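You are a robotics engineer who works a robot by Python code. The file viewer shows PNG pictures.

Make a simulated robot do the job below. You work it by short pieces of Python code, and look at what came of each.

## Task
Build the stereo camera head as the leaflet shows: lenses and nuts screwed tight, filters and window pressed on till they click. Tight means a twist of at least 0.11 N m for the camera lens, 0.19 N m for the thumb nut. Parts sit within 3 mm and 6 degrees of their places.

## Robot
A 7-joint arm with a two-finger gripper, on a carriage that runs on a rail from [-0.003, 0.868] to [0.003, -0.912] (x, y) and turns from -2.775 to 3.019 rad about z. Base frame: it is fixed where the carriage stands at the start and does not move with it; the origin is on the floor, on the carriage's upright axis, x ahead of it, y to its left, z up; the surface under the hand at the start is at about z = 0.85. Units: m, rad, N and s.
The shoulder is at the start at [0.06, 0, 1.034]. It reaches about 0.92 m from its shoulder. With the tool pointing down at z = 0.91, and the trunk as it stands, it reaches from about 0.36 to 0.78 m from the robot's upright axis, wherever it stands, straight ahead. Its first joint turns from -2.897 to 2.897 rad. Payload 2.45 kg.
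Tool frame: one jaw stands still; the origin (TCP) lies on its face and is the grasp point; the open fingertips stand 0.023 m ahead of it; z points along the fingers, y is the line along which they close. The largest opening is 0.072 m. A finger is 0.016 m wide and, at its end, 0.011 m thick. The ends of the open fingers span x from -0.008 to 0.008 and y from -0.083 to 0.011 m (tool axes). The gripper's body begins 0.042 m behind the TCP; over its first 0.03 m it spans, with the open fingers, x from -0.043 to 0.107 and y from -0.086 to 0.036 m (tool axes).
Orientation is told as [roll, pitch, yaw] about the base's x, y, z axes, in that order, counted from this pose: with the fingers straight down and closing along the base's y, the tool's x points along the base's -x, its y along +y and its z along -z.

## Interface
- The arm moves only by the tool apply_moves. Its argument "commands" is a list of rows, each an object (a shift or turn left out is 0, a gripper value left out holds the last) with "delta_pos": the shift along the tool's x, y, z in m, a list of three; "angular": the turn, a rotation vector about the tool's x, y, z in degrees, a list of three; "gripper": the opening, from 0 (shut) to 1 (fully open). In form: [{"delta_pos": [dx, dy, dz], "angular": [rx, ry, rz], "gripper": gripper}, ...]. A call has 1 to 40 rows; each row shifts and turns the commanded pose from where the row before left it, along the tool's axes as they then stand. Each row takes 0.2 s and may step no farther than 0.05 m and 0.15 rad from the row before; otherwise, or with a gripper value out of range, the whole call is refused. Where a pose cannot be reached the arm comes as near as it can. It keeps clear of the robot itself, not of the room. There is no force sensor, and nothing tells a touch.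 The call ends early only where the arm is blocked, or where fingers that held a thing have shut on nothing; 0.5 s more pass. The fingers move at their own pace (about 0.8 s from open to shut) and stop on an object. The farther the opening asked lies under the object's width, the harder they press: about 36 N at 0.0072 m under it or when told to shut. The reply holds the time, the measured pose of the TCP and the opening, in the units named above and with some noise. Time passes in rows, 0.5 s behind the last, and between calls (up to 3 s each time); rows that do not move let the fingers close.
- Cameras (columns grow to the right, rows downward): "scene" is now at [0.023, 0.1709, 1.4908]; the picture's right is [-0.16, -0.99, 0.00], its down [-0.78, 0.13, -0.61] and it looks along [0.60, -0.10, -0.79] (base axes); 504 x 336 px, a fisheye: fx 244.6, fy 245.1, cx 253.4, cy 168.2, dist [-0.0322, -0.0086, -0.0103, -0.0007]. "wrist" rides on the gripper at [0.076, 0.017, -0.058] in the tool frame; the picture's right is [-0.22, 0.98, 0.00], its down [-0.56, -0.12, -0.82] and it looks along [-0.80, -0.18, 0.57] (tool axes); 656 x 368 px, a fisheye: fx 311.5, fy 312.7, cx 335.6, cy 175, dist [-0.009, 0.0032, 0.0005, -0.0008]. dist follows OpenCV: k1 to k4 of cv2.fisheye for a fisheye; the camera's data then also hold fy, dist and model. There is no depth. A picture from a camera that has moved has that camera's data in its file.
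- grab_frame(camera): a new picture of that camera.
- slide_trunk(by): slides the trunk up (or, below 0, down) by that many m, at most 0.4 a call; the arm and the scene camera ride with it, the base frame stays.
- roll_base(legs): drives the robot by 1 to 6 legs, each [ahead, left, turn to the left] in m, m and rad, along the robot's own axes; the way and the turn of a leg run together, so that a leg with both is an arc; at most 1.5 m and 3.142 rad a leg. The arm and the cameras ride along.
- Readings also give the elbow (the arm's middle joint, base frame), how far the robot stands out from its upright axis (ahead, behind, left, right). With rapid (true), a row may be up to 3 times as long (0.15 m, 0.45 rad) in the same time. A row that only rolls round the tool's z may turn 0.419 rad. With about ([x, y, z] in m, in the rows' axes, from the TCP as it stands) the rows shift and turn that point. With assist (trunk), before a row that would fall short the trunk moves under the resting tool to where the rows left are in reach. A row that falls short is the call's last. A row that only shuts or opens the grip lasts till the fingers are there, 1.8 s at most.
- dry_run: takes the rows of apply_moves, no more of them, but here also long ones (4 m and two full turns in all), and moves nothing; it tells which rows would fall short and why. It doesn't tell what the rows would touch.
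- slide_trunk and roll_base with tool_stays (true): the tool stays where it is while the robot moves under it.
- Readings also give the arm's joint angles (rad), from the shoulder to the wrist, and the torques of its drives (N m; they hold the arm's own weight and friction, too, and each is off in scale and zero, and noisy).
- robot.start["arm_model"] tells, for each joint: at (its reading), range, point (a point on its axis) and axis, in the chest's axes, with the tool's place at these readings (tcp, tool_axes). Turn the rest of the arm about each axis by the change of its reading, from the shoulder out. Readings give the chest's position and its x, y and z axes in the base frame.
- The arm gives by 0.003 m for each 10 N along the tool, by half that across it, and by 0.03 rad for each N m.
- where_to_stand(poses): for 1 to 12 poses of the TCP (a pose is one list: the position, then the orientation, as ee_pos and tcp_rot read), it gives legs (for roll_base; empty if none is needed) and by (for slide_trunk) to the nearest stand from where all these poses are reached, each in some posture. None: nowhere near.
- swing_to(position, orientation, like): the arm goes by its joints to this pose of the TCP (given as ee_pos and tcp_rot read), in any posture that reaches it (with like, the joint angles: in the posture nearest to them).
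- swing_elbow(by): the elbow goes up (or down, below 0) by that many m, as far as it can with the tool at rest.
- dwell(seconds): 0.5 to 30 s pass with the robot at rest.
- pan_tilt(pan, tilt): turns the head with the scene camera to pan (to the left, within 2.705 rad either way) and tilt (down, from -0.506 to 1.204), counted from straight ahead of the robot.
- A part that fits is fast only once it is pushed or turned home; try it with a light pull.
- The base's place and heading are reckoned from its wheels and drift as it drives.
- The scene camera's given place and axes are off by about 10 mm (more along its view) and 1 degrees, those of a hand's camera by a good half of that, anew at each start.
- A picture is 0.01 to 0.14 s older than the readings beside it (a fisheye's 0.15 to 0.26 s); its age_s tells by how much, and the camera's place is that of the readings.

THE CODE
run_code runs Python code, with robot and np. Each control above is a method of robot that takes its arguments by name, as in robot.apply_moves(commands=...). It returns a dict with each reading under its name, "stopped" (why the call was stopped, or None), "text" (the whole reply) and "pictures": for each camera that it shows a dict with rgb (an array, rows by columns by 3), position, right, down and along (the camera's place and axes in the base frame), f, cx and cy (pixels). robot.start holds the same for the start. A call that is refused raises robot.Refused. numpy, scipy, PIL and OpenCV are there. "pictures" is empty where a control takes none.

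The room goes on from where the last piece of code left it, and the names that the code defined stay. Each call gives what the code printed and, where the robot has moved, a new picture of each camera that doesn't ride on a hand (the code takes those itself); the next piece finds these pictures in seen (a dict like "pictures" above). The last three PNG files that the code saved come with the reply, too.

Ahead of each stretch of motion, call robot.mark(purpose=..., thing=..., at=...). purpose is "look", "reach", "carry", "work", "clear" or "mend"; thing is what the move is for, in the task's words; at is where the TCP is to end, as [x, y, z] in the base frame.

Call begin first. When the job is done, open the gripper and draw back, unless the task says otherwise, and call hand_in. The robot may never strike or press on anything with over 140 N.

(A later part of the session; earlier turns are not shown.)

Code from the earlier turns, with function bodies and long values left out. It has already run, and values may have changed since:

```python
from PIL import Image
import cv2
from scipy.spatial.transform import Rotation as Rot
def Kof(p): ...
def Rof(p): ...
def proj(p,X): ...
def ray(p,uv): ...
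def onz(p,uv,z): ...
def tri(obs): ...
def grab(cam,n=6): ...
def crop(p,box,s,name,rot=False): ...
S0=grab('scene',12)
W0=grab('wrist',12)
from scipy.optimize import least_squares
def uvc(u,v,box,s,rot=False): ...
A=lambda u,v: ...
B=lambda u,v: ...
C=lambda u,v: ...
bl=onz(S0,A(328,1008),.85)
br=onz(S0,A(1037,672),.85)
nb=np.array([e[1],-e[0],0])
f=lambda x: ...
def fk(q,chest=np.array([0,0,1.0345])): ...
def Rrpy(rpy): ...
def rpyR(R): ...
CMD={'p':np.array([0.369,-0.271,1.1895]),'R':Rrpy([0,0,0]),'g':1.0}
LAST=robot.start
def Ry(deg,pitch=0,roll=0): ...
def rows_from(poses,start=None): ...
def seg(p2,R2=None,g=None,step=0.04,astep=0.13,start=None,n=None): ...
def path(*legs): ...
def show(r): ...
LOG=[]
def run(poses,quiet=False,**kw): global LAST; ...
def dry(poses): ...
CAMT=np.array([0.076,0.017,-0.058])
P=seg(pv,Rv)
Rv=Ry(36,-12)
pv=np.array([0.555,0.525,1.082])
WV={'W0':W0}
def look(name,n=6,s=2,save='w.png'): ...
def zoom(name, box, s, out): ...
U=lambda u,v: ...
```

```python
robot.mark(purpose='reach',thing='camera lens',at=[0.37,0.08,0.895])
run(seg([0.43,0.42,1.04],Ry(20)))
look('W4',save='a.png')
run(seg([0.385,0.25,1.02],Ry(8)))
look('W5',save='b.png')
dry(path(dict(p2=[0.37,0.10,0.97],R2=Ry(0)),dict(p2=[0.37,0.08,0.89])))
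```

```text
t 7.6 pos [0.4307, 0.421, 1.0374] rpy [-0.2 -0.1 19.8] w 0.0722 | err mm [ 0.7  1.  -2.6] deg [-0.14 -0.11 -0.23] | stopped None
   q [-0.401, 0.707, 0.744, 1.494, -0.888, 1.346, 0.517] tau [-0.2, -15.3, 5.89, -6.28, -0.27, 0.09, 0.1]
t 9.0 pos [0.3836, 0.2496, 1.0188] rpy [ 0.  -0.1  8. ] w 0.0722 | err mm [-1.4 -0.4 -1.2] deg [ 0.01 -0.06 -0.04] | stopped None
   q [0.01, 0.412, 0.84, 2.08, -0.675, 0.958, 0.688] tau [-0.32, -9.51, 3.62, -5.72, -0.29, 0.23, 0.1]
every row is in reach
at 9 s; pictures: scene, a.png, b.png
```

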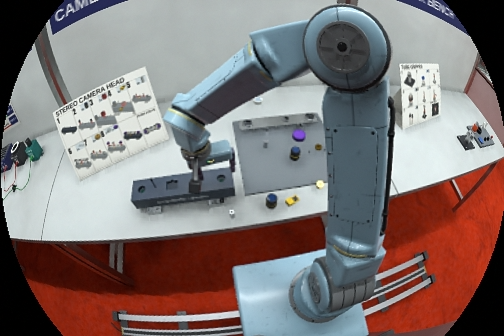

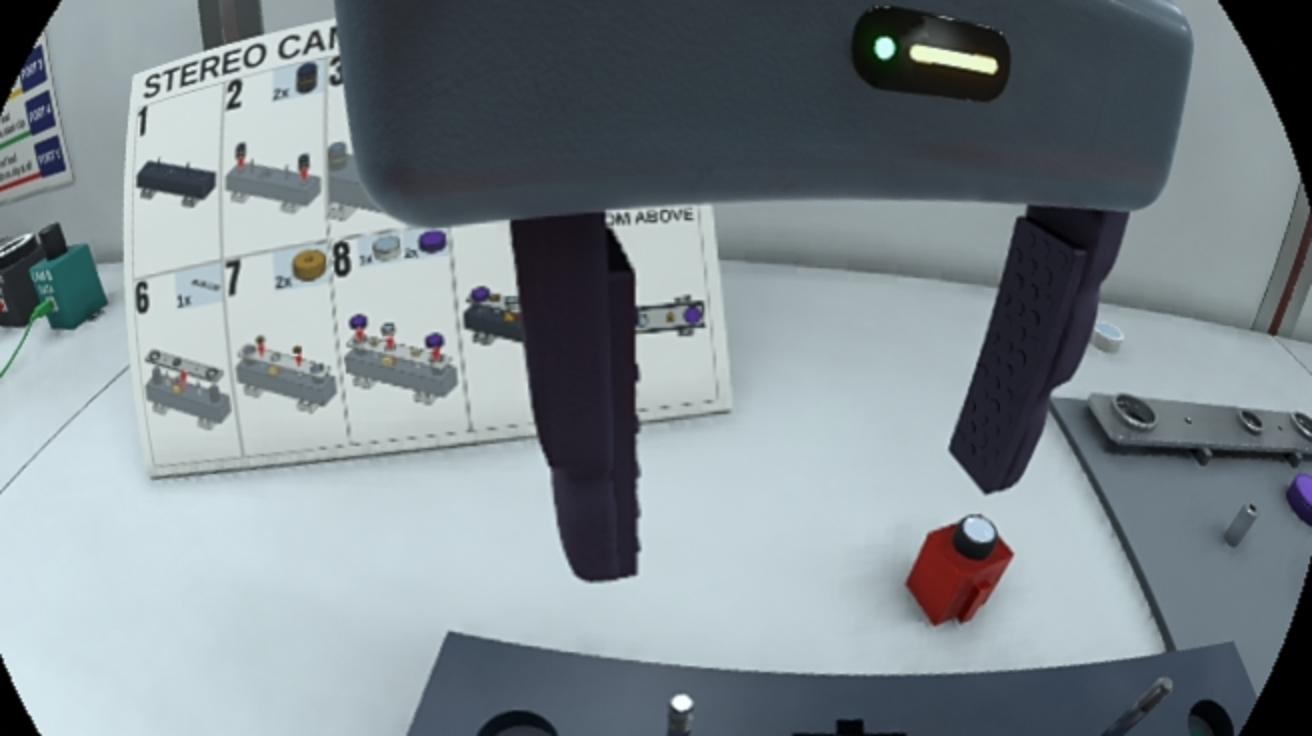

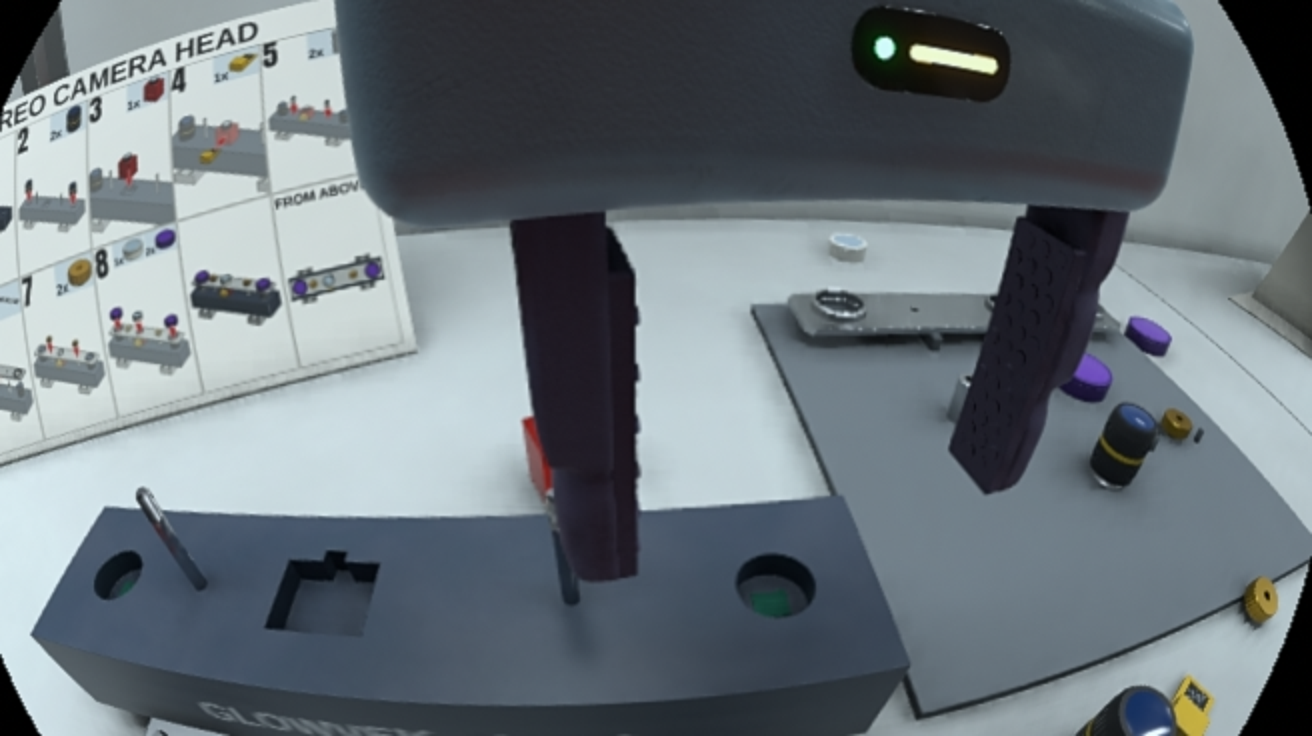

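```python
for i in range(4):
    r=robot.grab_frame(camera='wrist'); p=r['pictures']['wrist']; print(p['position'],p['along'],p['right'])
RD={'W0':robot.start}
for i,n in enumerate(['W1','W2','W3','W4','W5']): RD[n]=LOG[i][1]
for n in RD:
    r=RD[n];p=WV[n];R=Rrpy(r['tcp_rot']); p['rd']={k:v for k,v in r.items() if k!='pictures'}
    pf,Rf,_=fk(r['joint angles'],np.array(r['chest position']))
    print(n,np.round(R.T@(p['position']-r['ee_pos'])*1e3,1),np.round(R.T@p['along'],4),np.round(R.T@p['right'],4),'fk',np.round((pf-r['ee_pos'])*1e3,1),np.round(Rf.T@(p['position']-pf)*1e3,1),np.round(Rf.T@p['along'],4),r['chest position'])
zoom('W5',(20,470,420,670),7,'a.png'); zoom('W5',(520,420,940,730),7,'b.png'); zoom('W5',(930,190,1180,510),7,'c.png')
```

```text
[0.3064 0.2553 1.0771] [ 0.8163 -0.0663 -0.5739] [8.150e-02 9.966e-01 9.000e-04]
[0.3064 0.2553 1.0771] [ 0.8163 -0.0663 -0.5739] [8.150e-02 9.966e-01 9.000e-04]
[0.3064 0.2553 1.0771] [ 0.8163 -0.0663 -0.5739] [8.150e-02 9.966e-01 9.000e-04]
[0.3064 0.2553 1.0771] [ 0.8163 -0.0663 -0.5739] [8.150e-02 9.966e-01 9.000e-04]
W0 [ 74.4  16.3 -58.1] [-0.8    -0.1784  0.5728] [-0.217   0.9762  0.001 ] fk [-0.1  0.5  0.4] [ 74.2  15.8 -57.8] [-0.799  -0.1789  0.574 ] [-0.0001, -0.0002, 1.0345]
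W1 [ 74.7  16.9 -58.8] [-0.8    -0.1776  0.5731] [-2.166e-01  9.762e-01  3.000e-04] fk [-0.6  0.3  0.1] [ 74.2  16.6 -58.6] [-0.8006 -0.1779  0.5722] [-0.0001, -0.0003, 1.0346]
W2 [ 76.5  15.7 -58.5] [-0.7994 -0.178   0.5738] [-0.2182  0.9759 -0.0013] fk [-1.  -0.7 -0.2] [ 75.4  16.3 -58.6] [-0.8    -0.1795  0.5725] [-0.0003, -0.0004, 1.034]
W3 [ 73.4  14.8 -57.2] [-0.7988 -0.1767  0.575 ] [-0.2168  0.9762 -0.0013] fk [-0.1  0.1  0.4] [ 73.4  14.9 -56.9] [-0.7979 -0.1789  0.5756] [-0.0001, -0.0003, 1.0342]
W4 [ 74.8  15.  -58.6] [-0.8003 -0.177   0.5729] [-2.162e-01  9.764e-01 -3.000e-04] fk [-0.1 -0.3  0.9] [ 74.6  15.2 -57.7] [-0.8001 -0.1764  0.5733] [-0.0001, 0.0004, 1.0347]
W5 [ 75.6  16.3 -58.4] [-0.7987 -0.1788  0.5747] [-2.188e-01  9.757e-01 -7.000e-04] fk [-0.2  0.6  0. ] [ 75.4  15.8 -58.4] [-0.7978 -0.1796  0.5756] [0.0, 0.0001, 1.0335]
at 9 s; pictures: a.png, b.png, c.png
```

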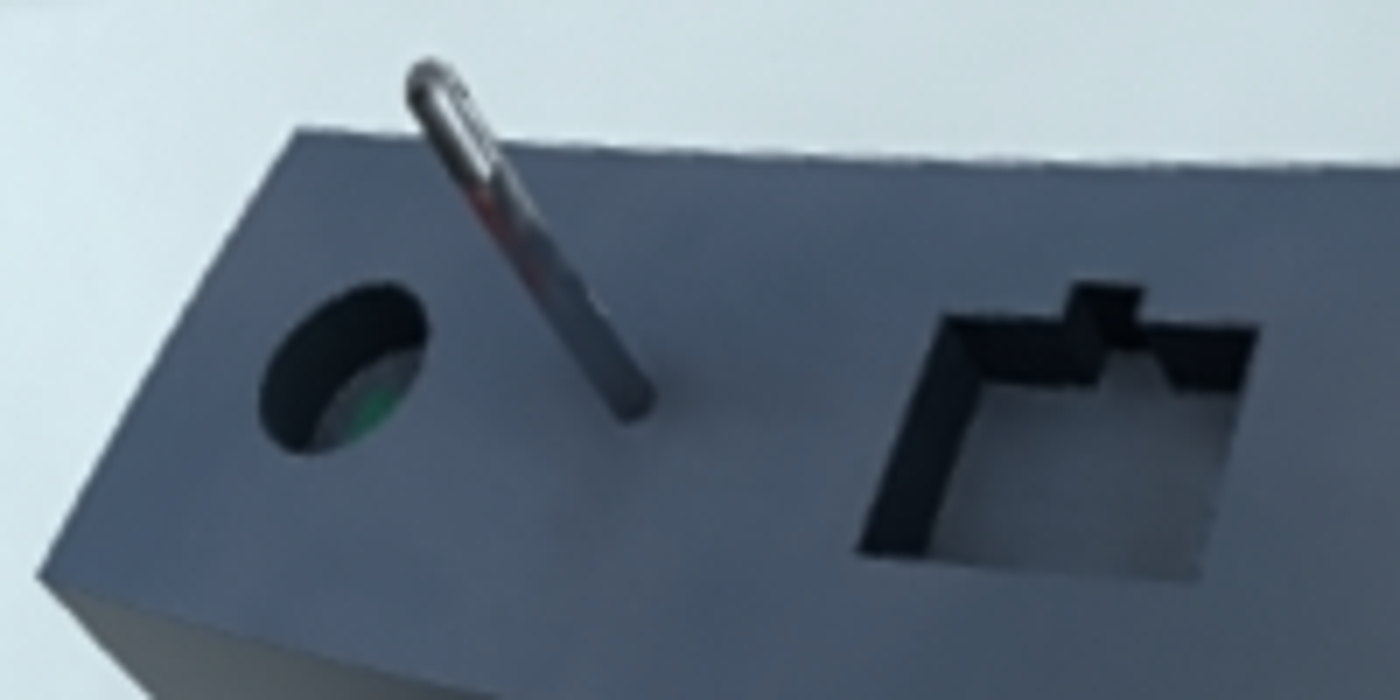

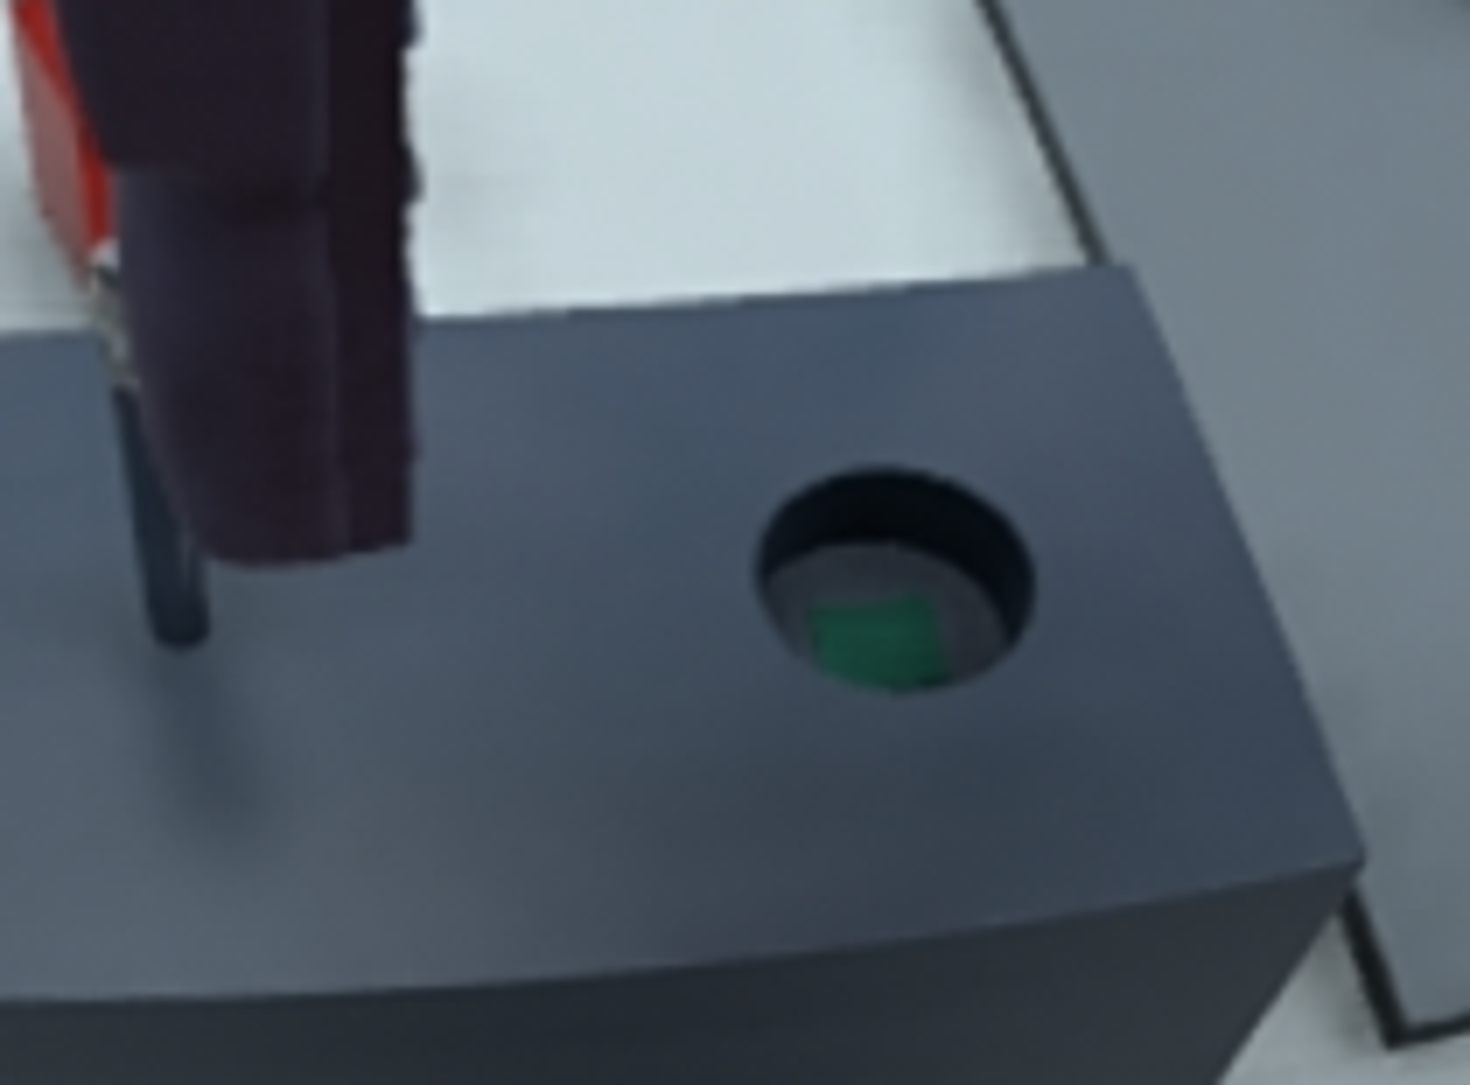

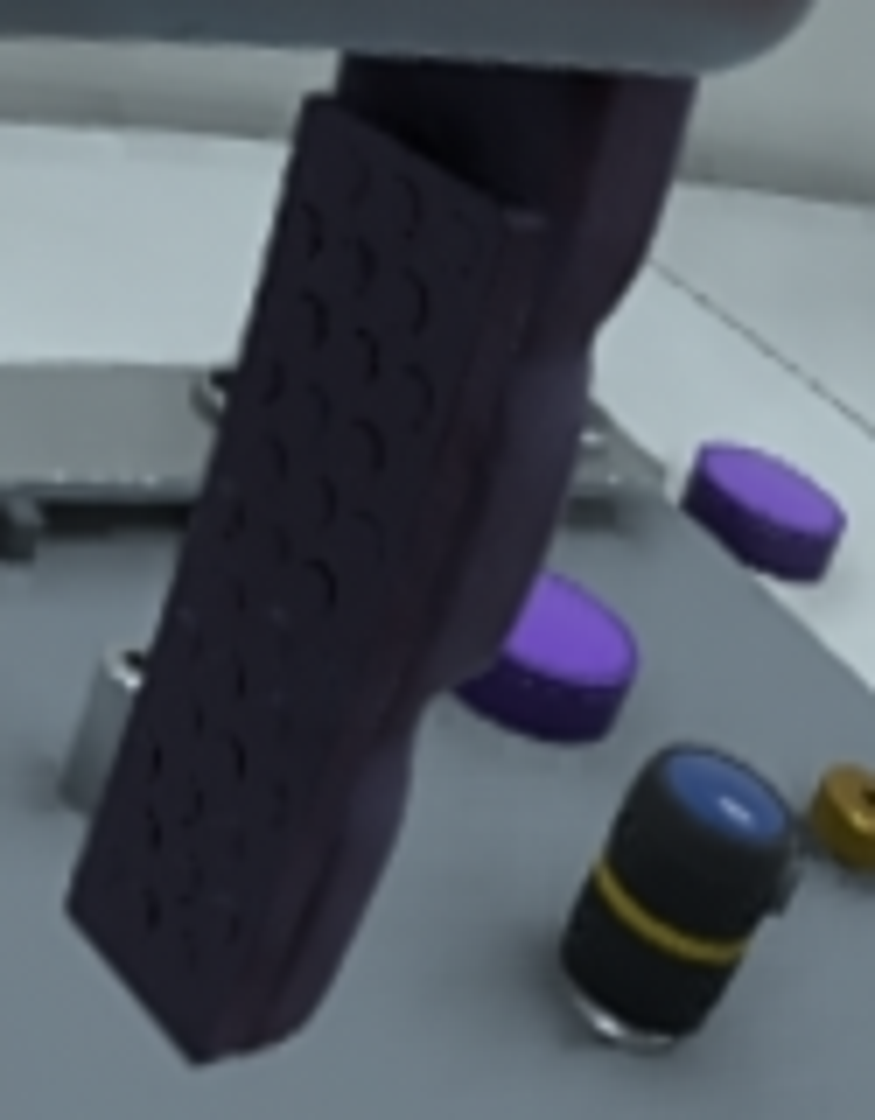

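```python
OBS={}  # name -> {view: uv}
def gray(p): return cv2.cvtColor(p['rgb'],cv2.COLOR_RGB2GRAY).astype(np.float32)
def ref_dark(p,uv,r=2.5,sign=1):
    g=gray(p)*sign; uv=np.array(uv,float)
    G=cv2.resize(g,None,fx=4,fy=4,interpolation=cv2.INTER_CUBIC)
    for it in range(4):
        c=(uv+.5)*4-.5; R=int(r*4)+1; x0,y0=int(round(c[0])),int(round(c[1]))
        yy,xx=np.mgrid[y0-R:y0+R+1,x0-R:x0+R+1]; m=np.hypot(xx-c[0],yy-c[1])<=r*4; v=G[yy,xx]
        th=(v[m].min()+np.percentile(v[m],70))/2; w=np.clip(th-v,0,None)*m
        uv=(np.array([(w*xx).sum(),(w*yy).sum()])/w.sum()+.5)/4-.5
    return uv
def ref_corner(p,uv,w=4):
    c=np.array([[uv]],np.float32)
    cv2.cornerSubPix(gray(p),c,(w,w),(1,1),(3,40,.001)); c=c[0,0].astype(float)
    return c if np.linalg.norm(c-uv)<1.5 else np.array(uv)
def add(view,kind,**pts):
    for n,uv in pts.items():
        uv=U(*uv) if isinstance(uv,tuple) else uv
        if kind=='d': uv=ref_dark(WV[view],uv)
        if kind=='c': uv=ref_corner(WV[view],uv)
        OBS.setdefault(n,{})[view]=uv
add('W0','d',holeL=C(627,356),holeR=C(965,323),sp2=C(494,581),nut2=C(1036,690)); add('W0','c',matFR=C(1248,245),stB=C(107,194)); add('W0','m',win=C(737,111),f1=C(884,524))
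add('W1','d',holeL=(524,460),holeR=(699,445),sp2=(493,563),nut2=(794,596)); add('W1','c',matFL=(393,450),matFR=(798,417),hFR=(241,695),stB=(175,390),lfTR=(91,188)); add('W1','m',red=(163,586),f1=(691,528))
add('W2','d',holeL=(891,428),sp2=(926,530),nut2=(1155,557)); add('W2','c',matFL=(725,414),hFL=(105,634),hFR=(738,706),st2=(1243,378)); add('W2','m',win=(840,329),red=(507,569),f1=(1061,498))
add('W4','d',holeL=(1188,420),sp2=(1252,509)); add('W4','c',hFL=(449,631),hFR=(1233,642),lfBR=(731,411),lfBL=(152,478)); add('W4','m',red=(978,529))
add('W5','d',holeL=(914,309),nut2=(1179,419)); add('W5','c',matFL=(751,305),hFL=(104,506),hFR=(843,495),st2=(1229,298),lfBR=(416,351)); add('W5','m',win=(849,241))
add('W3','c',lfBL=(248,692))
def sheet(items,out,h=10,s=8,cols=9):
    from PIL import ImageDraw
    W=2*h*s; n=len(items); im=Image.new('RGB',(cols*W,((n-1)//cols+1)*W))
    for i,(lab,p,uv) in enumerate(items):
        M=np.array([[-1/s,0,uv[0]+(W/2-.5)/s],[0,-1/s,uv[1]+(W/2-.5)/s]])
        t=Image.fromarray(cv2.warpAffine(p['rgb'],M,(W,W),flags=cv2.INTER_CUBIC|cv2.WARP_INVERSE_MAP)); d=ImageDraw.Draw(t)
        d.ellipse([W/2-2,W/2-2,W/2+1,W/2+1],fill=(0,255,0)); d.text((2,2),lab,fill=(255,0,0))
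        im.paste(t,((i%cols)*W,(i//cols)*W))
    im.save(out)
sheet([(n+' '+v,WV[v],uv) for n in OBS for v,uv in OBS[n].items()],'a.png')
```

```text
at 9 s; pictures: a.png
```

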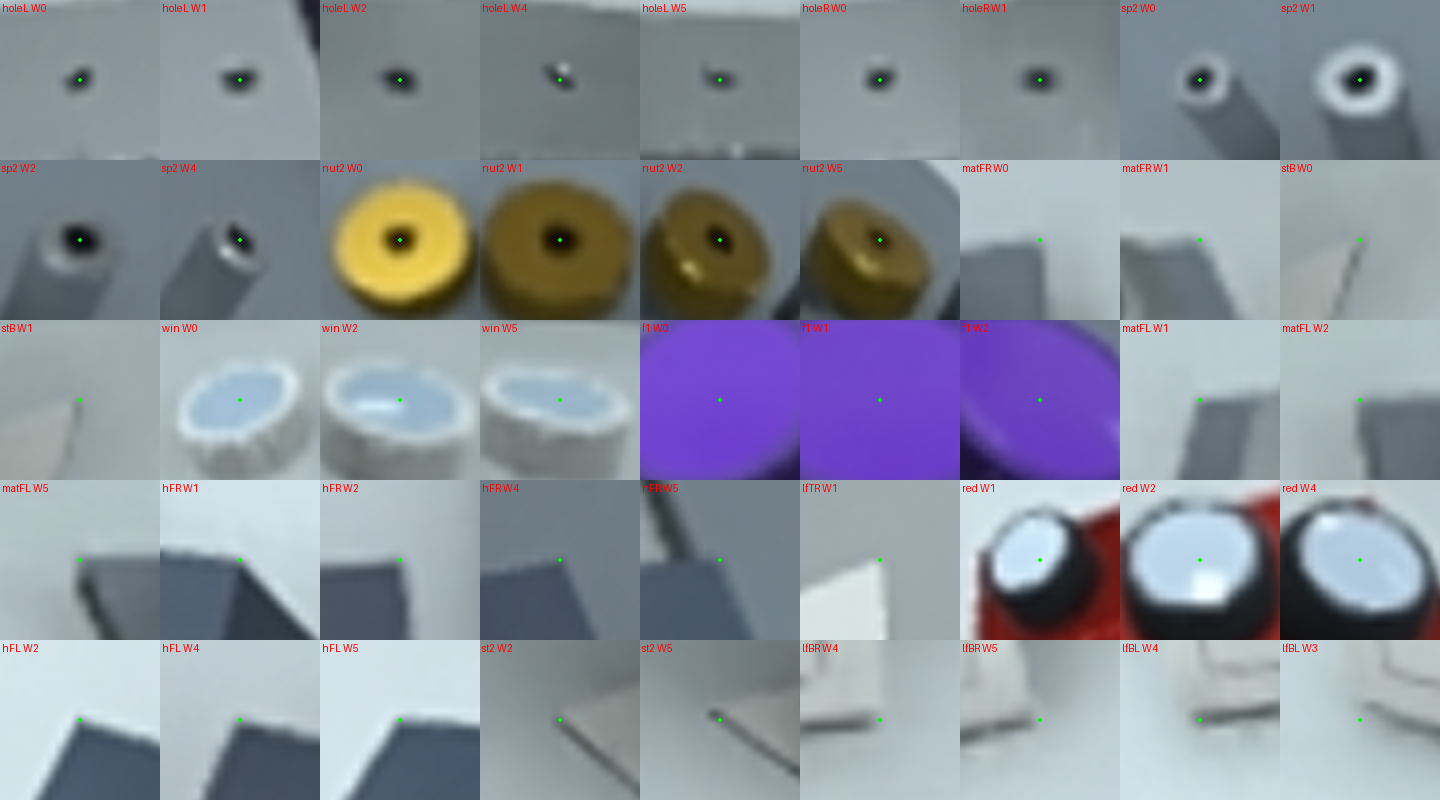

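```python
def nudge(n,v,dx,dy,s=8): OBS[n][v]=OBS[n][v]-np.array([dx,dy])/s
nudge('red','W1',-10,-10);nudge('red','W2',-6,-4);nudge('red','W4',4,0);nudge('win','W5',-4,-3);nudge('st2','W5',-12,-8);nudge('lfBR','W5',-5,-1)
for k in ['lfBL','lfTR']: OBS.pop(k)
CT=np.array([.0748,.0158,-.0582]); al=np.array([-.7995,-.1778,.5737]); ri=np.array([-.2173,.9761,-.0004])
al/=np.linalg.norm(al); ri-=al*(ri@al); ri/=np.linalg.norm(ri); RC=np.stack([ri,np.cross(al,ri),al],1)
CAL=np.zeros(6); DV={}
def toolpose(p):
    R=Rot.from_matrix(Rof(p)@RC.T).as_matrix(); return p['position']-R@CT,R
def mkcam(t,R,cal=None,base=None):
    cal=CAL if cal is None else cal
    q=dict(W0 if base is None else base); Rc=R@Rot.from_rotvec(cal[3:]).as_matrix()@RC
    q['position']=t+R@(CT+cal[:3]); q['right'],q['down'],q['along']=Rc.T; q['t']=t; q['R']=R; return q
def cam(v,cal=None,dv=None):
    p=WV[v]; t,R=toolpose(p); dv=DV.get(v,np.zeros(6)) if dv is None else dv
    return mkcam(t+dv[:3],Rot.from_rotvec(dv[3:]).as_matrix()@R,cal,p)
def tcam(v='W0',cal=None): return mkcam(np.zeros(3),np.eye(3),cal,WV[v])
zc=zoom('W5',(930,190,1180,510),7,'/tmp/x.png'); zb=zoom('W5',(520,420,940,730),7,'/tmp/x.png')
FING=[((-.008,-.0722,.023),zc(66,908)),((.008,-.0722,.023),zc(198,1066)),((.008,0,.023),zb(412,542))]
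PTS={}
def BA(sp=.0004,sr=.001,wf=0,verbose=True):
    global CAL
    names=[n for n in OBS if len(OBS[n])>1]; views=sorted({v for n in names for v in OBS[n]})
    X0=np.array([tri([(cam(v),uv) for v,uv in OBS[n].items()])[0] for n in names])
    idx={v:[i for i,n in enumerate(names) if v in OBS[n]] for v in views}; uvs={v:np.array([OBS[names[i]][v] for i in idx[v]]) for v in views}
    nv=len(views)
    def f(x):
        cal=x[:6]; dv=x[6:6+6*nv].reshape(-1,6); X=x[6+6*nv:].reshape(-1,3)
        r=[((proj(cam(v,cal,dv[j]),X[idx[v]])-uvs[v])/.35).ravel() for j,v in enumerate(views)]
        r+=[(dv[:,:3]/sp).ravel(),(dv[:,3:]/sr).ravel(),cal[:3]/.006,cal[3:]/.012]
        r+=[wf*(proj(tcam(cal=cal),np.array(X_))-uv) for X_,uv in FING]
        return np.concatenate(r)
    s=least_squares(f,np.r_[CAL,np.zeros(6*nv),X0.ravel()],loss='soft_l1',f_scale=2,x_scale=1e-3)
    CAL=s.x[:6]; cov=np.linalg.inv(s.jac.T@s.jac); sd=np.sqrt(np.diag(cov))
    for j,v in enumerate(views): DV[v]=s.x[6+6*j:12+6*j]
    X=s.x[6+6*nv:].reshape(-1,3)
    print('cal mm',np.round(CAL[:3]*1e3,2),'deg',np.round(np.degrees(CAL[3:]),2),'sd',np.round(sd[:3]*1e3,2),np.round(np.degrees(sd[3:6]),2),'cost',round(s.cost,1),'dof',len(s.fun)-len(s.x))
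    print('fingers',[np.round(proj(tcam(),np.array(X_))-uv,1) for X_,uv in FING])
    for i,n in enumerate(names):
        PTS[n]=X[i]
        if verbose and not n.startswith('L_'): print(n,np.round(X[i],4),'res',[round(float(np.linalg.norm(proj(cam(v),X[i])-uv)),1) for v,uv in OBS[n].items()])
    if verbose:
        for v in views: print(v,np.round(DV[v][:3]*1e3,2),np.round(np.degrees(DV[v][3:]),2))
BA(verbose=False)
# leaflet texture
up=0.1428*nb+np.array([0,0,.264]); 
uu,vv=np.meshgrid(np.linspace(0,1,410),np.linspace(1,0,300)); LX=bl+uu[...,None]*(br-bl)+vv[...,None]*up
rect={};maps={}
for v in ['W2','W3','W4','W5']:
    m=proj(cam(v),LX).astype(np.float32); maps[v]=m; rect[v]=cv2.GaussianBlur(cv2.remap(gray(WV[v]),m[...,0],m[...,1],cv2.INTER_CUBIC),(0,0),1.0)
fe=cv2.goodFeaturesToTrack(rect['W5'],60,.03,22)[:,0].astype(int)
cnt=0
for (x,y) in fe:
    if x<26 or y<26 or x>383 or y>273: continue
    T=rect['W5'][y-11:y+12,x-11:x+12]; o={'W5':maps['W5'][y,x].astype(float)}
    if T.min()<1: continue
    for v in ['W2','W3','W4']:
        m=cv2.matchTemplate(rect[v][y-26:y+27,x-26:x+27],T,cv2.TM_CCOEFF_NORMED); j,i=np.unravel_index(m.argmax(),m.shape)
        if m.max()<.95 or min(i,j)<1 or max(i,j)>29: continue
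        dx=(m[j,i-1]-m[j,i+1])/(2*(m[j,i-1]+m[j,i+1]-2*m[j,i])); dy=(m[j-1,i]-m[j+1,i])/(2*(m[j-1,i]+m[j+1,i]-2*m[j,i]))
        o[v]=proj(cam(v),bl+(x+i-15+dx)/409*(br-bl)+(1-(y+j-15+dy)/299)*up)
    if len(o)>2: OBS['L_%d'%cnt]=o; cnt+=1
print(cnt); BA()
```

```text
cal mm [2.23 6.41 1.66] deg [-0.25  0.04 -1.25] sd [5.62 5.3  6.08] [0.14 0.35 0.24] cost 106.1 dof 48
fingers [array([-11.4,  18.7]), array([-12.2,  19.1]), array([-26.1,  25.8])]
36
cal mm [  1.6   24.71 -20.52] deg [ 0.09 -0.75 -1.65] sd [ 2.74  6.73 10.47] [0.11 0.22 0.25] cost 130.5 dof 196
fingers [array([-25.7, -16. ]), array([-23.5, -14.1]), array([-67.7,  -9.1])]
holeL [0.6825 0.0568 0.8994] res [0.3, 0.2, 0.2, 0.3, 0.2]
holeR [ 0.6876 -0.079   0.8987] res [0.1, 0.1]
sp2 [0.5711 0.0721 0.9116] res [0.3, 0.1, 0.3, 0.2]
nut2 [ 0.5373 -0.1137  0.895 ] res [0.3, 0.5, 0.1, 0.4]
matFR [ 0.7363 -0.1791  0.8808] res [0.0, 0.0]
stB [0.8432 0.4831 0.8836] res [0.1, 0.1]
win [0.8418 0.0534 0.8917] res [0.3, 0.1, 0.2]
f1 [ 0.6041 -0.059   0.8947] res [0.6, 0.6, 0.2]
matFL [0.7242 0.1756 0.8815] res [0.1, 0.2, 0.3]
hFR [0.4554 0.1997 0.9411] res [0.3, 0.5, 0.1, 0.3]
red [0.5387 0.3065 0.923 ] res [0.1, 0.1, 0.0]
hFL [0.4486 0.5148 0.9395] res [0.2, 0.1, 0.2]
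st2 [ 0.7896 -0.5294  0.8779] res [0.1, 0.1]
lfBR [0.6785 0.4248 0.8756] res [0.0, 0.0]
W0 [0.31 0.66 0.38] [ 0.08 -0.04  0.02]
W1 [-0.26 -5.96 -0.15] [-0.05  0.05 -0.2 ]
W2 [-1.25 -6.96 -0.69] [-0.12  0.09 -0.12]
W3 [-0.28 -0.09 -0.05] [ 0.01  0.05 -0.03]
W4 [1.32 0.48 0.65] [ 0.05 -0.1   0.18]
W5 [ 0.22  2.34 -0.13] [ 0.   -0.05  0.33]
at 9 s; pictures: x.png
```

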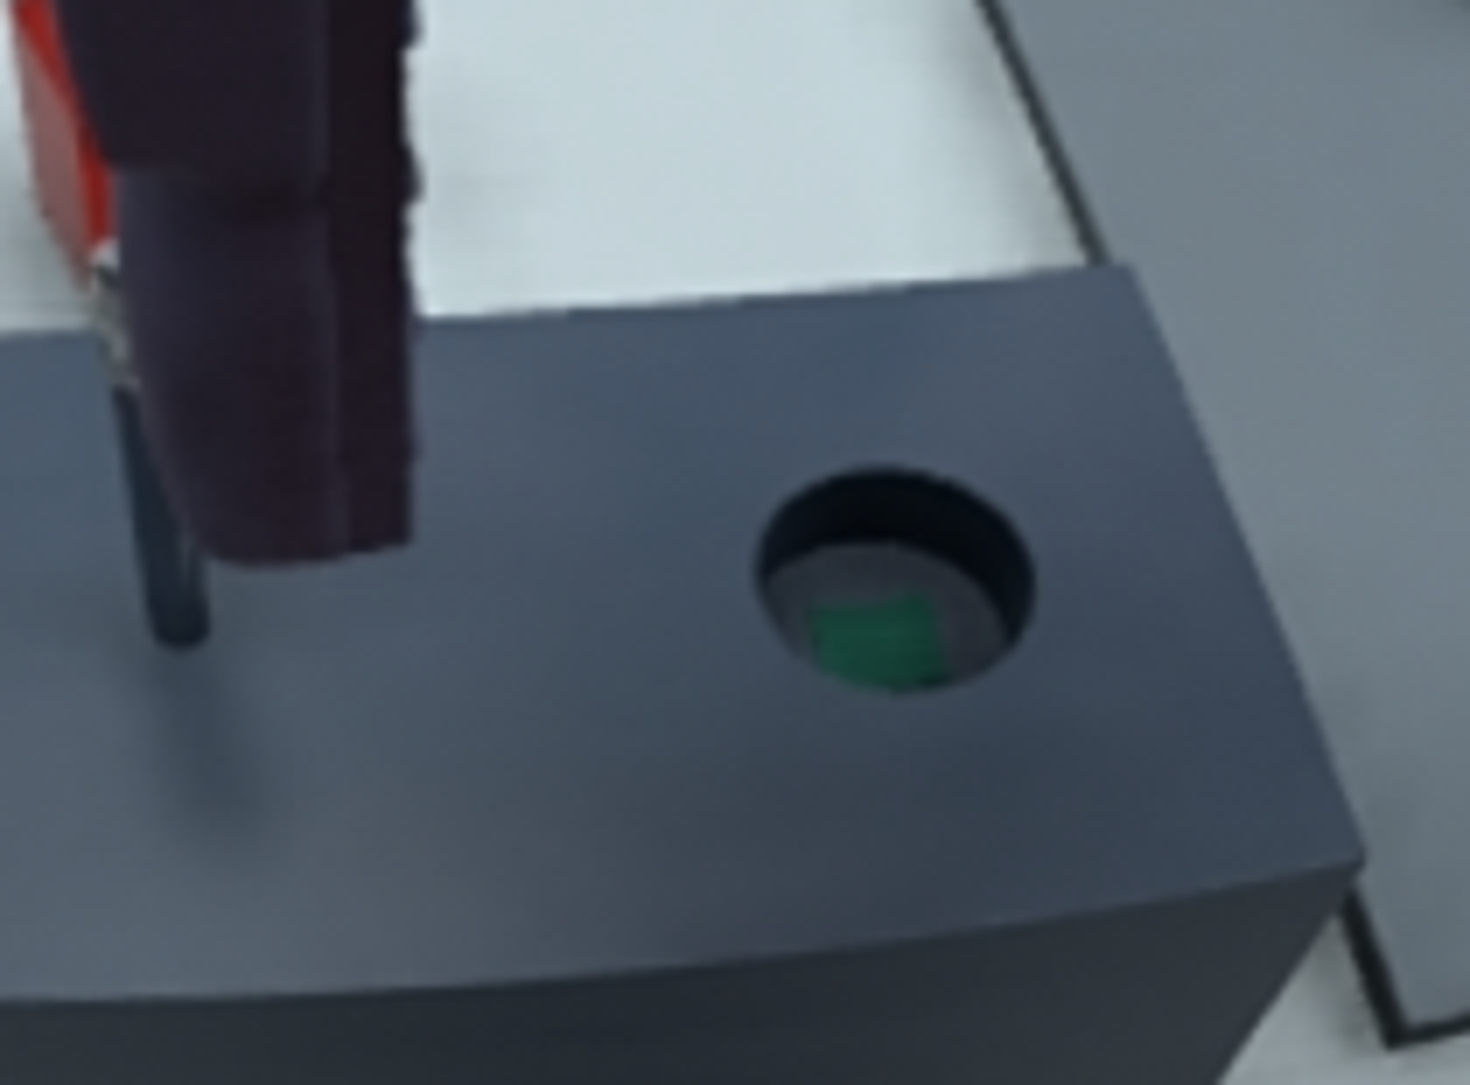

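```python
p=look('W5b',save=None); print(p['age_s'],p['position'],WV['W5']['position'])
g0=gray(WV['W5']).astype(np.uint8); g1=gray(p).astype(np.uint8)
names=[n for n in OBS if 'W5' in OBS[n]]
pts=np.array([OBS[n]['W5'] for n in names],np.float32)
p1,st,er=cv2.calcOpticalFlowPyrLK(g0,g1,pts[:,None],None,winSize=(11,11))
print(np.round(p1[:,0]-pts,2)[:12])
r=robot.grab_frame(camera='wrist'); print(r['taken'],r['text'],r['pictures']['wrist']['age_s'])
print('fingers',[np.round(proj(tcam(cal=np.zeros(6)),np.array(X_))-uv,1) for X_,uv in FING])
tc=tcam(cal=np.zeros(6))
for X_,uv in FING: print(onz(tc,uv,.023))
```

```text
0.255 [0.3064 0.2553 1.0771] [0.3064 0.2553 1.0771]
[[-0.    0.01]
 [ 0.02 -0.07]
 [ 0.06 -0.05]
 [-0.08 -0.14]
 [ 0.09 -0.13]
 [-0.03 -0.07]
 [-0.09  0.18]
 [ 0.11  0.04]
 [ 0.01  0.03]
 [-0.    0.01]
 [ 0.02  0.04]
 [-0.   -0.12]]
 taken 0.255
fingers [array([ 3.6, 11.9]), array([ 2.6, 11.4]), array([-3.7, 14.4])]
[-0.00040506 -0.06891689  0.023     ]
[ 0.01414958 -0.06903246  0.023     ]
[0.01375468 0.00256099 0.023     ]
at 9 s; pictures: none, as the robot has not moved
```

```python
def settle(t=.5):
    global LAST
    LAST=robot.dwell(seconds=t); show(LAST); return LAST
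settle()
p=look('W5b',save=None); print(p['age_s'],p['position'],WV['W5']['position'],toolpose(p)[0])
g1=gray(p).astype(np.uint8)
p1,st,er=cv2.calcOpticalFlowPyrLK(g0,g1,pts[:,None],None,winSize=(11,11))
print(np.round(p1[:,0]-pts,2)[:12])
for n,q in zip(names,p1[:,0]): OBS[n]['W5b']=q.astype(float); OBS[n].pop('W5')
```

```text
t 9.5 pos [0.3838, 0.2494, 1.019] rpy [-0.1 -0.1  8.1] w 0.0722 | err mm [-1.2 -0.6 -1. ] deg [-0.11 -0.07  0.08] | stopped None
   q [0.009, 0.414, 0.838, 2.079, -0.677, 0.962, 0.686] tau [0.21, -9.34, 3.84, -5.84, -0.18, 0.2, 0.12]
0.232 [0.3067 0.255  1.0772] [0.3064 0.2553 1.0771] [0.38294283 0.24961036 1.01897712]
[[ 6.33  0.9 ]
 [ 5.44  1.09]
 [ 4.29  0.49]
 [ 6.53  0.83]
 [ 8.18 -0.12]
 [ 5.4   1.09]
 [ 4.01  0.54]
 [ 6.29  0.4 ]
 [ 3.88 -0.46]
 [ 4.19 -0.5 ]
 [ 4.74 -0.49]
 [-3.17 -1.15]]
at 9 s; pictures: scene
```

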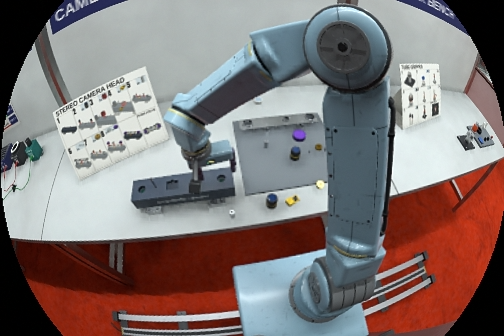

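```python
for n,q,q0 in zip(names,p1[:,0],pts):
    d=q-q0
    if n.startswith('L_') and (abs(d[0]-4.4)>1.3 or abs(d[1]+.7)>1.2): OBS[n].pop('W5b'); print('drop',n,d)
LOOSE={'W1','W2','W3','W4','W5'}
FING=[((-.00735,-.0722,.023),zc(66,908)),((.00735,-.0722,.023),zc(198,1066)),((.00735,0,.023),zb(412,542))]
def BA(sp=.0004,sr=.001,wf=1,verbose=True):
    global CAL
    names=[n for n in OBS if len(OBS[n])>1]; views=sorted({v for n in names for v in OBS[n]})
    X0=np.array([tri([(cam(v),uv) for v,uv in OBS[n].items()])[0] for n in names])
    idx={v:[i for i,n in enumerate(names) if v in OBS[n]] for v in views}; uvs={v:np.array([OBS[names[i]][v] for i in idx[v]]) for v in views}
    nv=len(views); k=np.array([15 if v in LOOSE else 1 for v in views])[:,None]
    def f(x):
        cal=x[:6]; dv=x[6:6+6*nv].reshape(-1,6); X=x[6+6*nv:].reshape(-1,3)
        r=[((proj(cam(v,cal,dv[j]),X[idx[v]])-uvs[v])/.3).ravel() for j,v in enumerate(views)]
        r+=[(dv[:,:3]/sp/k).ravel(),(dv[:,3:]/sr/np.minimum(k,5)).ravel(),cal[:3]/.006,cal[3:]/.012]
        r+=[wf*(proj(tcam(cal=cal),np.array(X_))-uv) for X_,uv in FING]
        return np.concatenate(r)
    s=least_squares(f,np.r_[CAL,np.zeros(6*nv),X0.ravel()],loss='soft_l1',f_scale=2,x_scale=1e-3)
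    CAL=s.x[:6]; cov=np.linalg.inv(s.jac.T@s.jac); sd=np.sqrt(np.diag(cov))
    for j,v in enumerate(views): DV[v]=s.x[6+6*j:12+6*j]
    X=s.x[6+6*nv:].reshape(-1,3)
    print('cal mm',np.round(CAL[:3]*1e3,2),'deg',np.round(np.degrees(CAL[3:]),2),'sd',np.round(sd[:3]*1e3,2),np.round(np.degrees(sd[3:6]),2),'cost',round(s.cost,1),'dof',len(s.fun)-len(s.x))
    print('fingers',[np.round(proj(tcam(),np.array(X_))-uv,1) for X_,uv in FING])
    for i,n in enumerate(names):
        PTS[n]=X[i]
        if verbose and not n.startswith('L_'): print(n,np.round(X[i],4),'res',[round(float(np.linalg.norm(proj(cam(v),X[i])-uv)),1) for v,uv in OBS[n].items()])
    if verbose:
        for v in views: print(v,np.round(DV[v][:3]*1e3,2),np.round(np.degrees(DV[v][3:]),2))
CAL=np.zeros(6);DV={}
BA()
SO=dict(win=B(828,84),f1=B(1074,297),nut2=B(1192,368),sp2=B(877,338),matFR=B(1185,168),matFL=B(677,218),red=B(460,413),hFL=B(80,576),hFR=B(669,492),lfBR=A(1037,672))
def scam(x,p=S0):
    q=dict(p); Rc=Rot.from_rotvec(x[3:]).as_matrix()@Rof(p); q['position']=p['position']+x[:3]; q['right'],q['down'],q['along']=Rc.T; return q
s=least_squares(lambda x:np.r_[np.concatenate([(proj(scam(x),PTS[n])-uv)/.4 for n,uv in SO.items()]),x[:3]/.015,x[3:]/.02],np.zeros(6)); SC=scam(s.x); print(s.x,np.round(s.fun,1))
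print('lens1',tri([(SC,B(912,677)),(cam('W5b'),U(1150,712)+[6,0])]))
print('lens2',tri([(SC,B(1055,384)),(cam('W0'),C(665,735)),(cam('W1'),U(645,627))]))
```

```text
drop L_3 [-3.1722412 -1.1512756]
drop L_12 [5.860901   0.01023865]
drop L_30 [5.7933655 0.1506958]
cal mm [-5.42 -2.77 -0.69] deg [ 0.02 -0.14 -0.37] sd [0.86 0.48 0.78] [0.13 0.38 0.19] cost 26.3 dof 190
fingers [array([-0.2, -0.1]), array([ 0.2, -0.1]), array([-0.1,  0.2])]
holeL [0.6954 0.0223 0.8715] res [0.1, 0.2, 0.2, 0.2, 0.4]
holeR [ 0.6949 -0.1154  0.8727] res [0.0, 0.0]
sp2 [0.5824 0.0398 0.885 ] res [0.2, 0.1, 0.1, 0.1]
nut2 [ 0.5432 -0.147   0.8698] res [0.2, 0.1, 0.2, 0.2]
matFR [ 0.7409 -0.2169  0.8546] res [0.0, 0.0]
stB [0.8755 0.4597 0.8485] res [0.2, 0.1]
win [0.8553 0.0153 0.8627] res [0.1, 0.4, 0.5]
f1 [ 0.6118 -0.0933  0.8688] res [0.4, 0.4, 0.1]
matFL [0.7408 0.1425 0.8525] res [0.1, 0.1, 0.3]
hFR [0.4673 0.1716 0.916 ] res [0.2, 0.6, 0.2, 1.1]
red [0.5542 0.2792 0.897 ] res [0.1, 0.1, 0.1]
hFL [0.4657 0.4923 0.9166] res [0.4, 0.1, 0.3]
st2 [ 0.795  -0.5809  0.8461] res [0.2, 0.2]
lfBR [0.696  0.3972 0.8494] res [0.1, 0.1]
W0 [-0.02  0.   -0.01] [ 0.01 -0.01  0.  ]
W1 [-0.62 -7.68  0.14] [ 0.03 -0.   -0.06]
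W2 [-0.9  -6.36  0.59] [0.01 0.12 0.08]
W3 [-5.49 -5.71 -1.18] [ 0.02  0.19 -0.04]
W4 [1.41 2.52 0.44] [ 0.32 -0.14  0.42]
W5b [0.05 0.07 0.01] [-0.03  0.   -0.01]
[-0.00864625  0.009048    0.01483616  0.00225484  0.01666908 -0.00571363] [ 1.6  0.4  0.7  0.1 -0.  -0.  -0.3 -0.2 -0.5 -0.7 -1.3  0.5  0.9  0.8
 -0.3 -0.5 -0.3 -0.2 -0.4 -0.1 -0.6  0.6  1.   0.1  0.8 -0.3]
lens1 (array([0.35415239, 0.06840053, 0.89426558]), [array([ 0. , -0.3]), array([ 0.1, -1.1])])
lens2 (array([ 0.51477095, -0.04751025,  0.90244915]), [array([0.1, 0.4]), array([0.2, 0.6]), array([0.1, 0.4])])
at 9 s; pictures: none, as the robot has not moved
```

```python
def seg(p2,R2=None,g=None,step=0.04,astep=0.13,start=None,n=None,ease=False):
    p,R=(CMD['p'],CMD['R']) if start is None else start[:2]
    p2=np.array(p2,float); R2=R if R2 is None else R2
    rv=Rot.from_matrix(R.T@R2).as_rotvec()
    if n is None: n=max(1,int(np.ceil(max(np.linalg.norm(p2-p)/step,np.linalg.norm(rv)/astep)-1e-6)))
    w=np.ones(n)
    if ease: w=np.r_[.5,np.ones(max(n-1,0)),.5]
    S=np.cumsum(w)/w.sum()
    return [(p+(p2-p)*s,R@Rot.from_rotvec(rv*s).as_matrix(),g) for s in S]
d=dry(path(dict(p2=[0.354,0.09,0.945],R2=Ry(0)),dict(p2=[0.354,0.085,0.89])))
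if 'every row' in d['text']:
    robot.mark(purpose='reach',thing='camera lens',at=[0.354,0.085,0.895])
    run(path(dict(p2=[0.36,0.15,0.985],R2=Ry(3),g=.6),dict(p2=[0.354,0.09,0.945],R2=Ry(0),step=.025)),quiet=True); settle()
    look('W6')
```

```text
every row is in reach
t 11.6 pos [0.3527, 0.0913, 0.945] rpy [-0.1  0.   0.1] w 0.043 | err mm [-1.3  1.3  0. ] deg [-0.11 -0.    0.11] | stopped None
   q [0.298, 0.354, 0.702, 2.475, -0.677, 0.522, 0.737] tau [0.4, -8.4, 2.84, -4.03, -0.09, 0.1, 0.14]
at 12 s; pictures: scene, w.png
```

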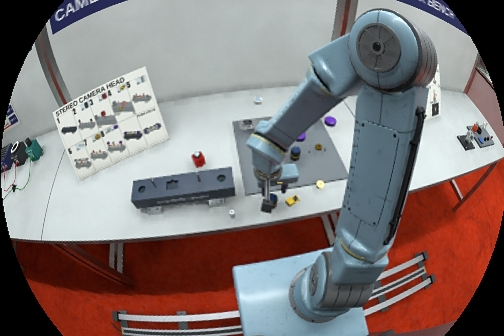

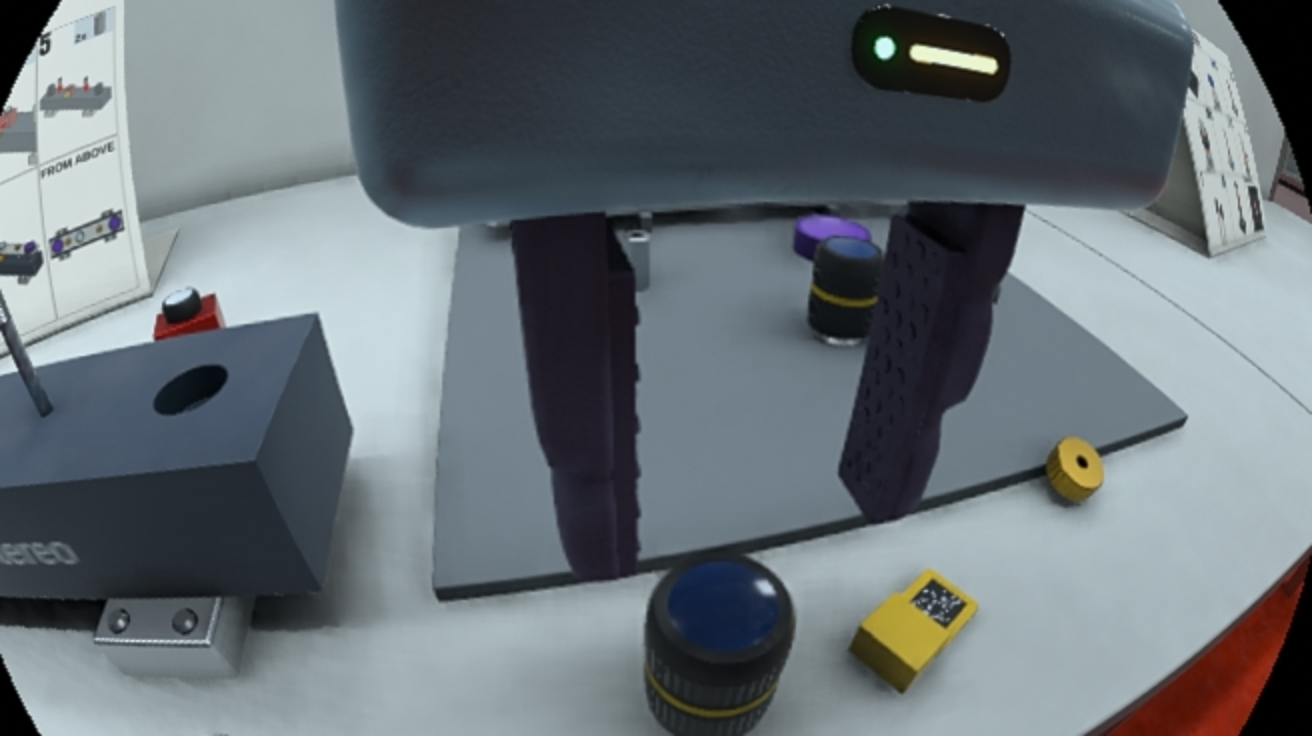

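```python
add('W6','c',hFR=(317,313),hNR=(257,461),matNL=(438,601),matNR=(1187,416),stB=(180,229)); add('W6','d',nut1=(1082,462)); add('W6','m',red=(179,296))
def xfer(uv,z,a='W5',b='W5b'): return proj(cam(b),onz(cam(a,dv=np.array([.001,.005,0,0,0,.006])),U(*uv),z))
add('W5b','c',hNR=xfer((909,664),.916),matNL=xfer((917,719),.85),hFR=xfer((843,495),.916),hFL=xfer((104,506),.916),hNL=xfer((31,634),.916)); add('W5b','d',nut1=xfer((1266,596),.865))
sheet([(n+' '+v,WV[v],uv) for n in OBS for v,uv in OBS[n].items() if v in('W5b','W6') and n[:2]!='L_'],'a.png')
from PIL import ImageDraw
def circ(c,r,n=48,R=np.eye(3)):
    a=np.linspace(0,2*np.pi,n,endpoint=False); return np.array(c)+r*np.stack([np.cos(a),np.sin(a),0*a],1)@R.T
def over(c,box,s,out,pts=(),gamma=1):
    x0,y0,x1,y1=[int(v//2) for v in box]
    im=(255*(c['rgb'][::-1,::-1][y0:y1,x0:x1]/255.)**gamma).astype(np.uint8)
    im=Image.fromarray(im).resize((int((x1-x0)*s),int((y1-y0)*s)),Image.BICUBIC); d=ImageDraw.Draw(im)
    for k,P in enumerate(pts):
        for u,v in proj(c,np.atleast_2d(P)):
            x=(655-u-x0+.5)*s-.5;y=(367-v-y0+.5)*s-.5; d.ellipse([x-1.2,y-1.2,x+1.2,y+1.2],fill=[(0,255,0),(255,0,0),(0,255,255),(255,0,255)][k%4])
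    im.save(out)
    return lambda u,v:np.array([655-(x0+(u+.5)/s-.5),367-(y0+(v+.5)/s-.5)])
z1=over(cam('W6'),(620,530,1000,736),7,'b.png',gamma=.6)
z2=over(cam('W6'),(770,200,920,360),10,'c.png',gamma=.6)
```

```text
at 12 s; pictures: a.png, b.png, c.png
```

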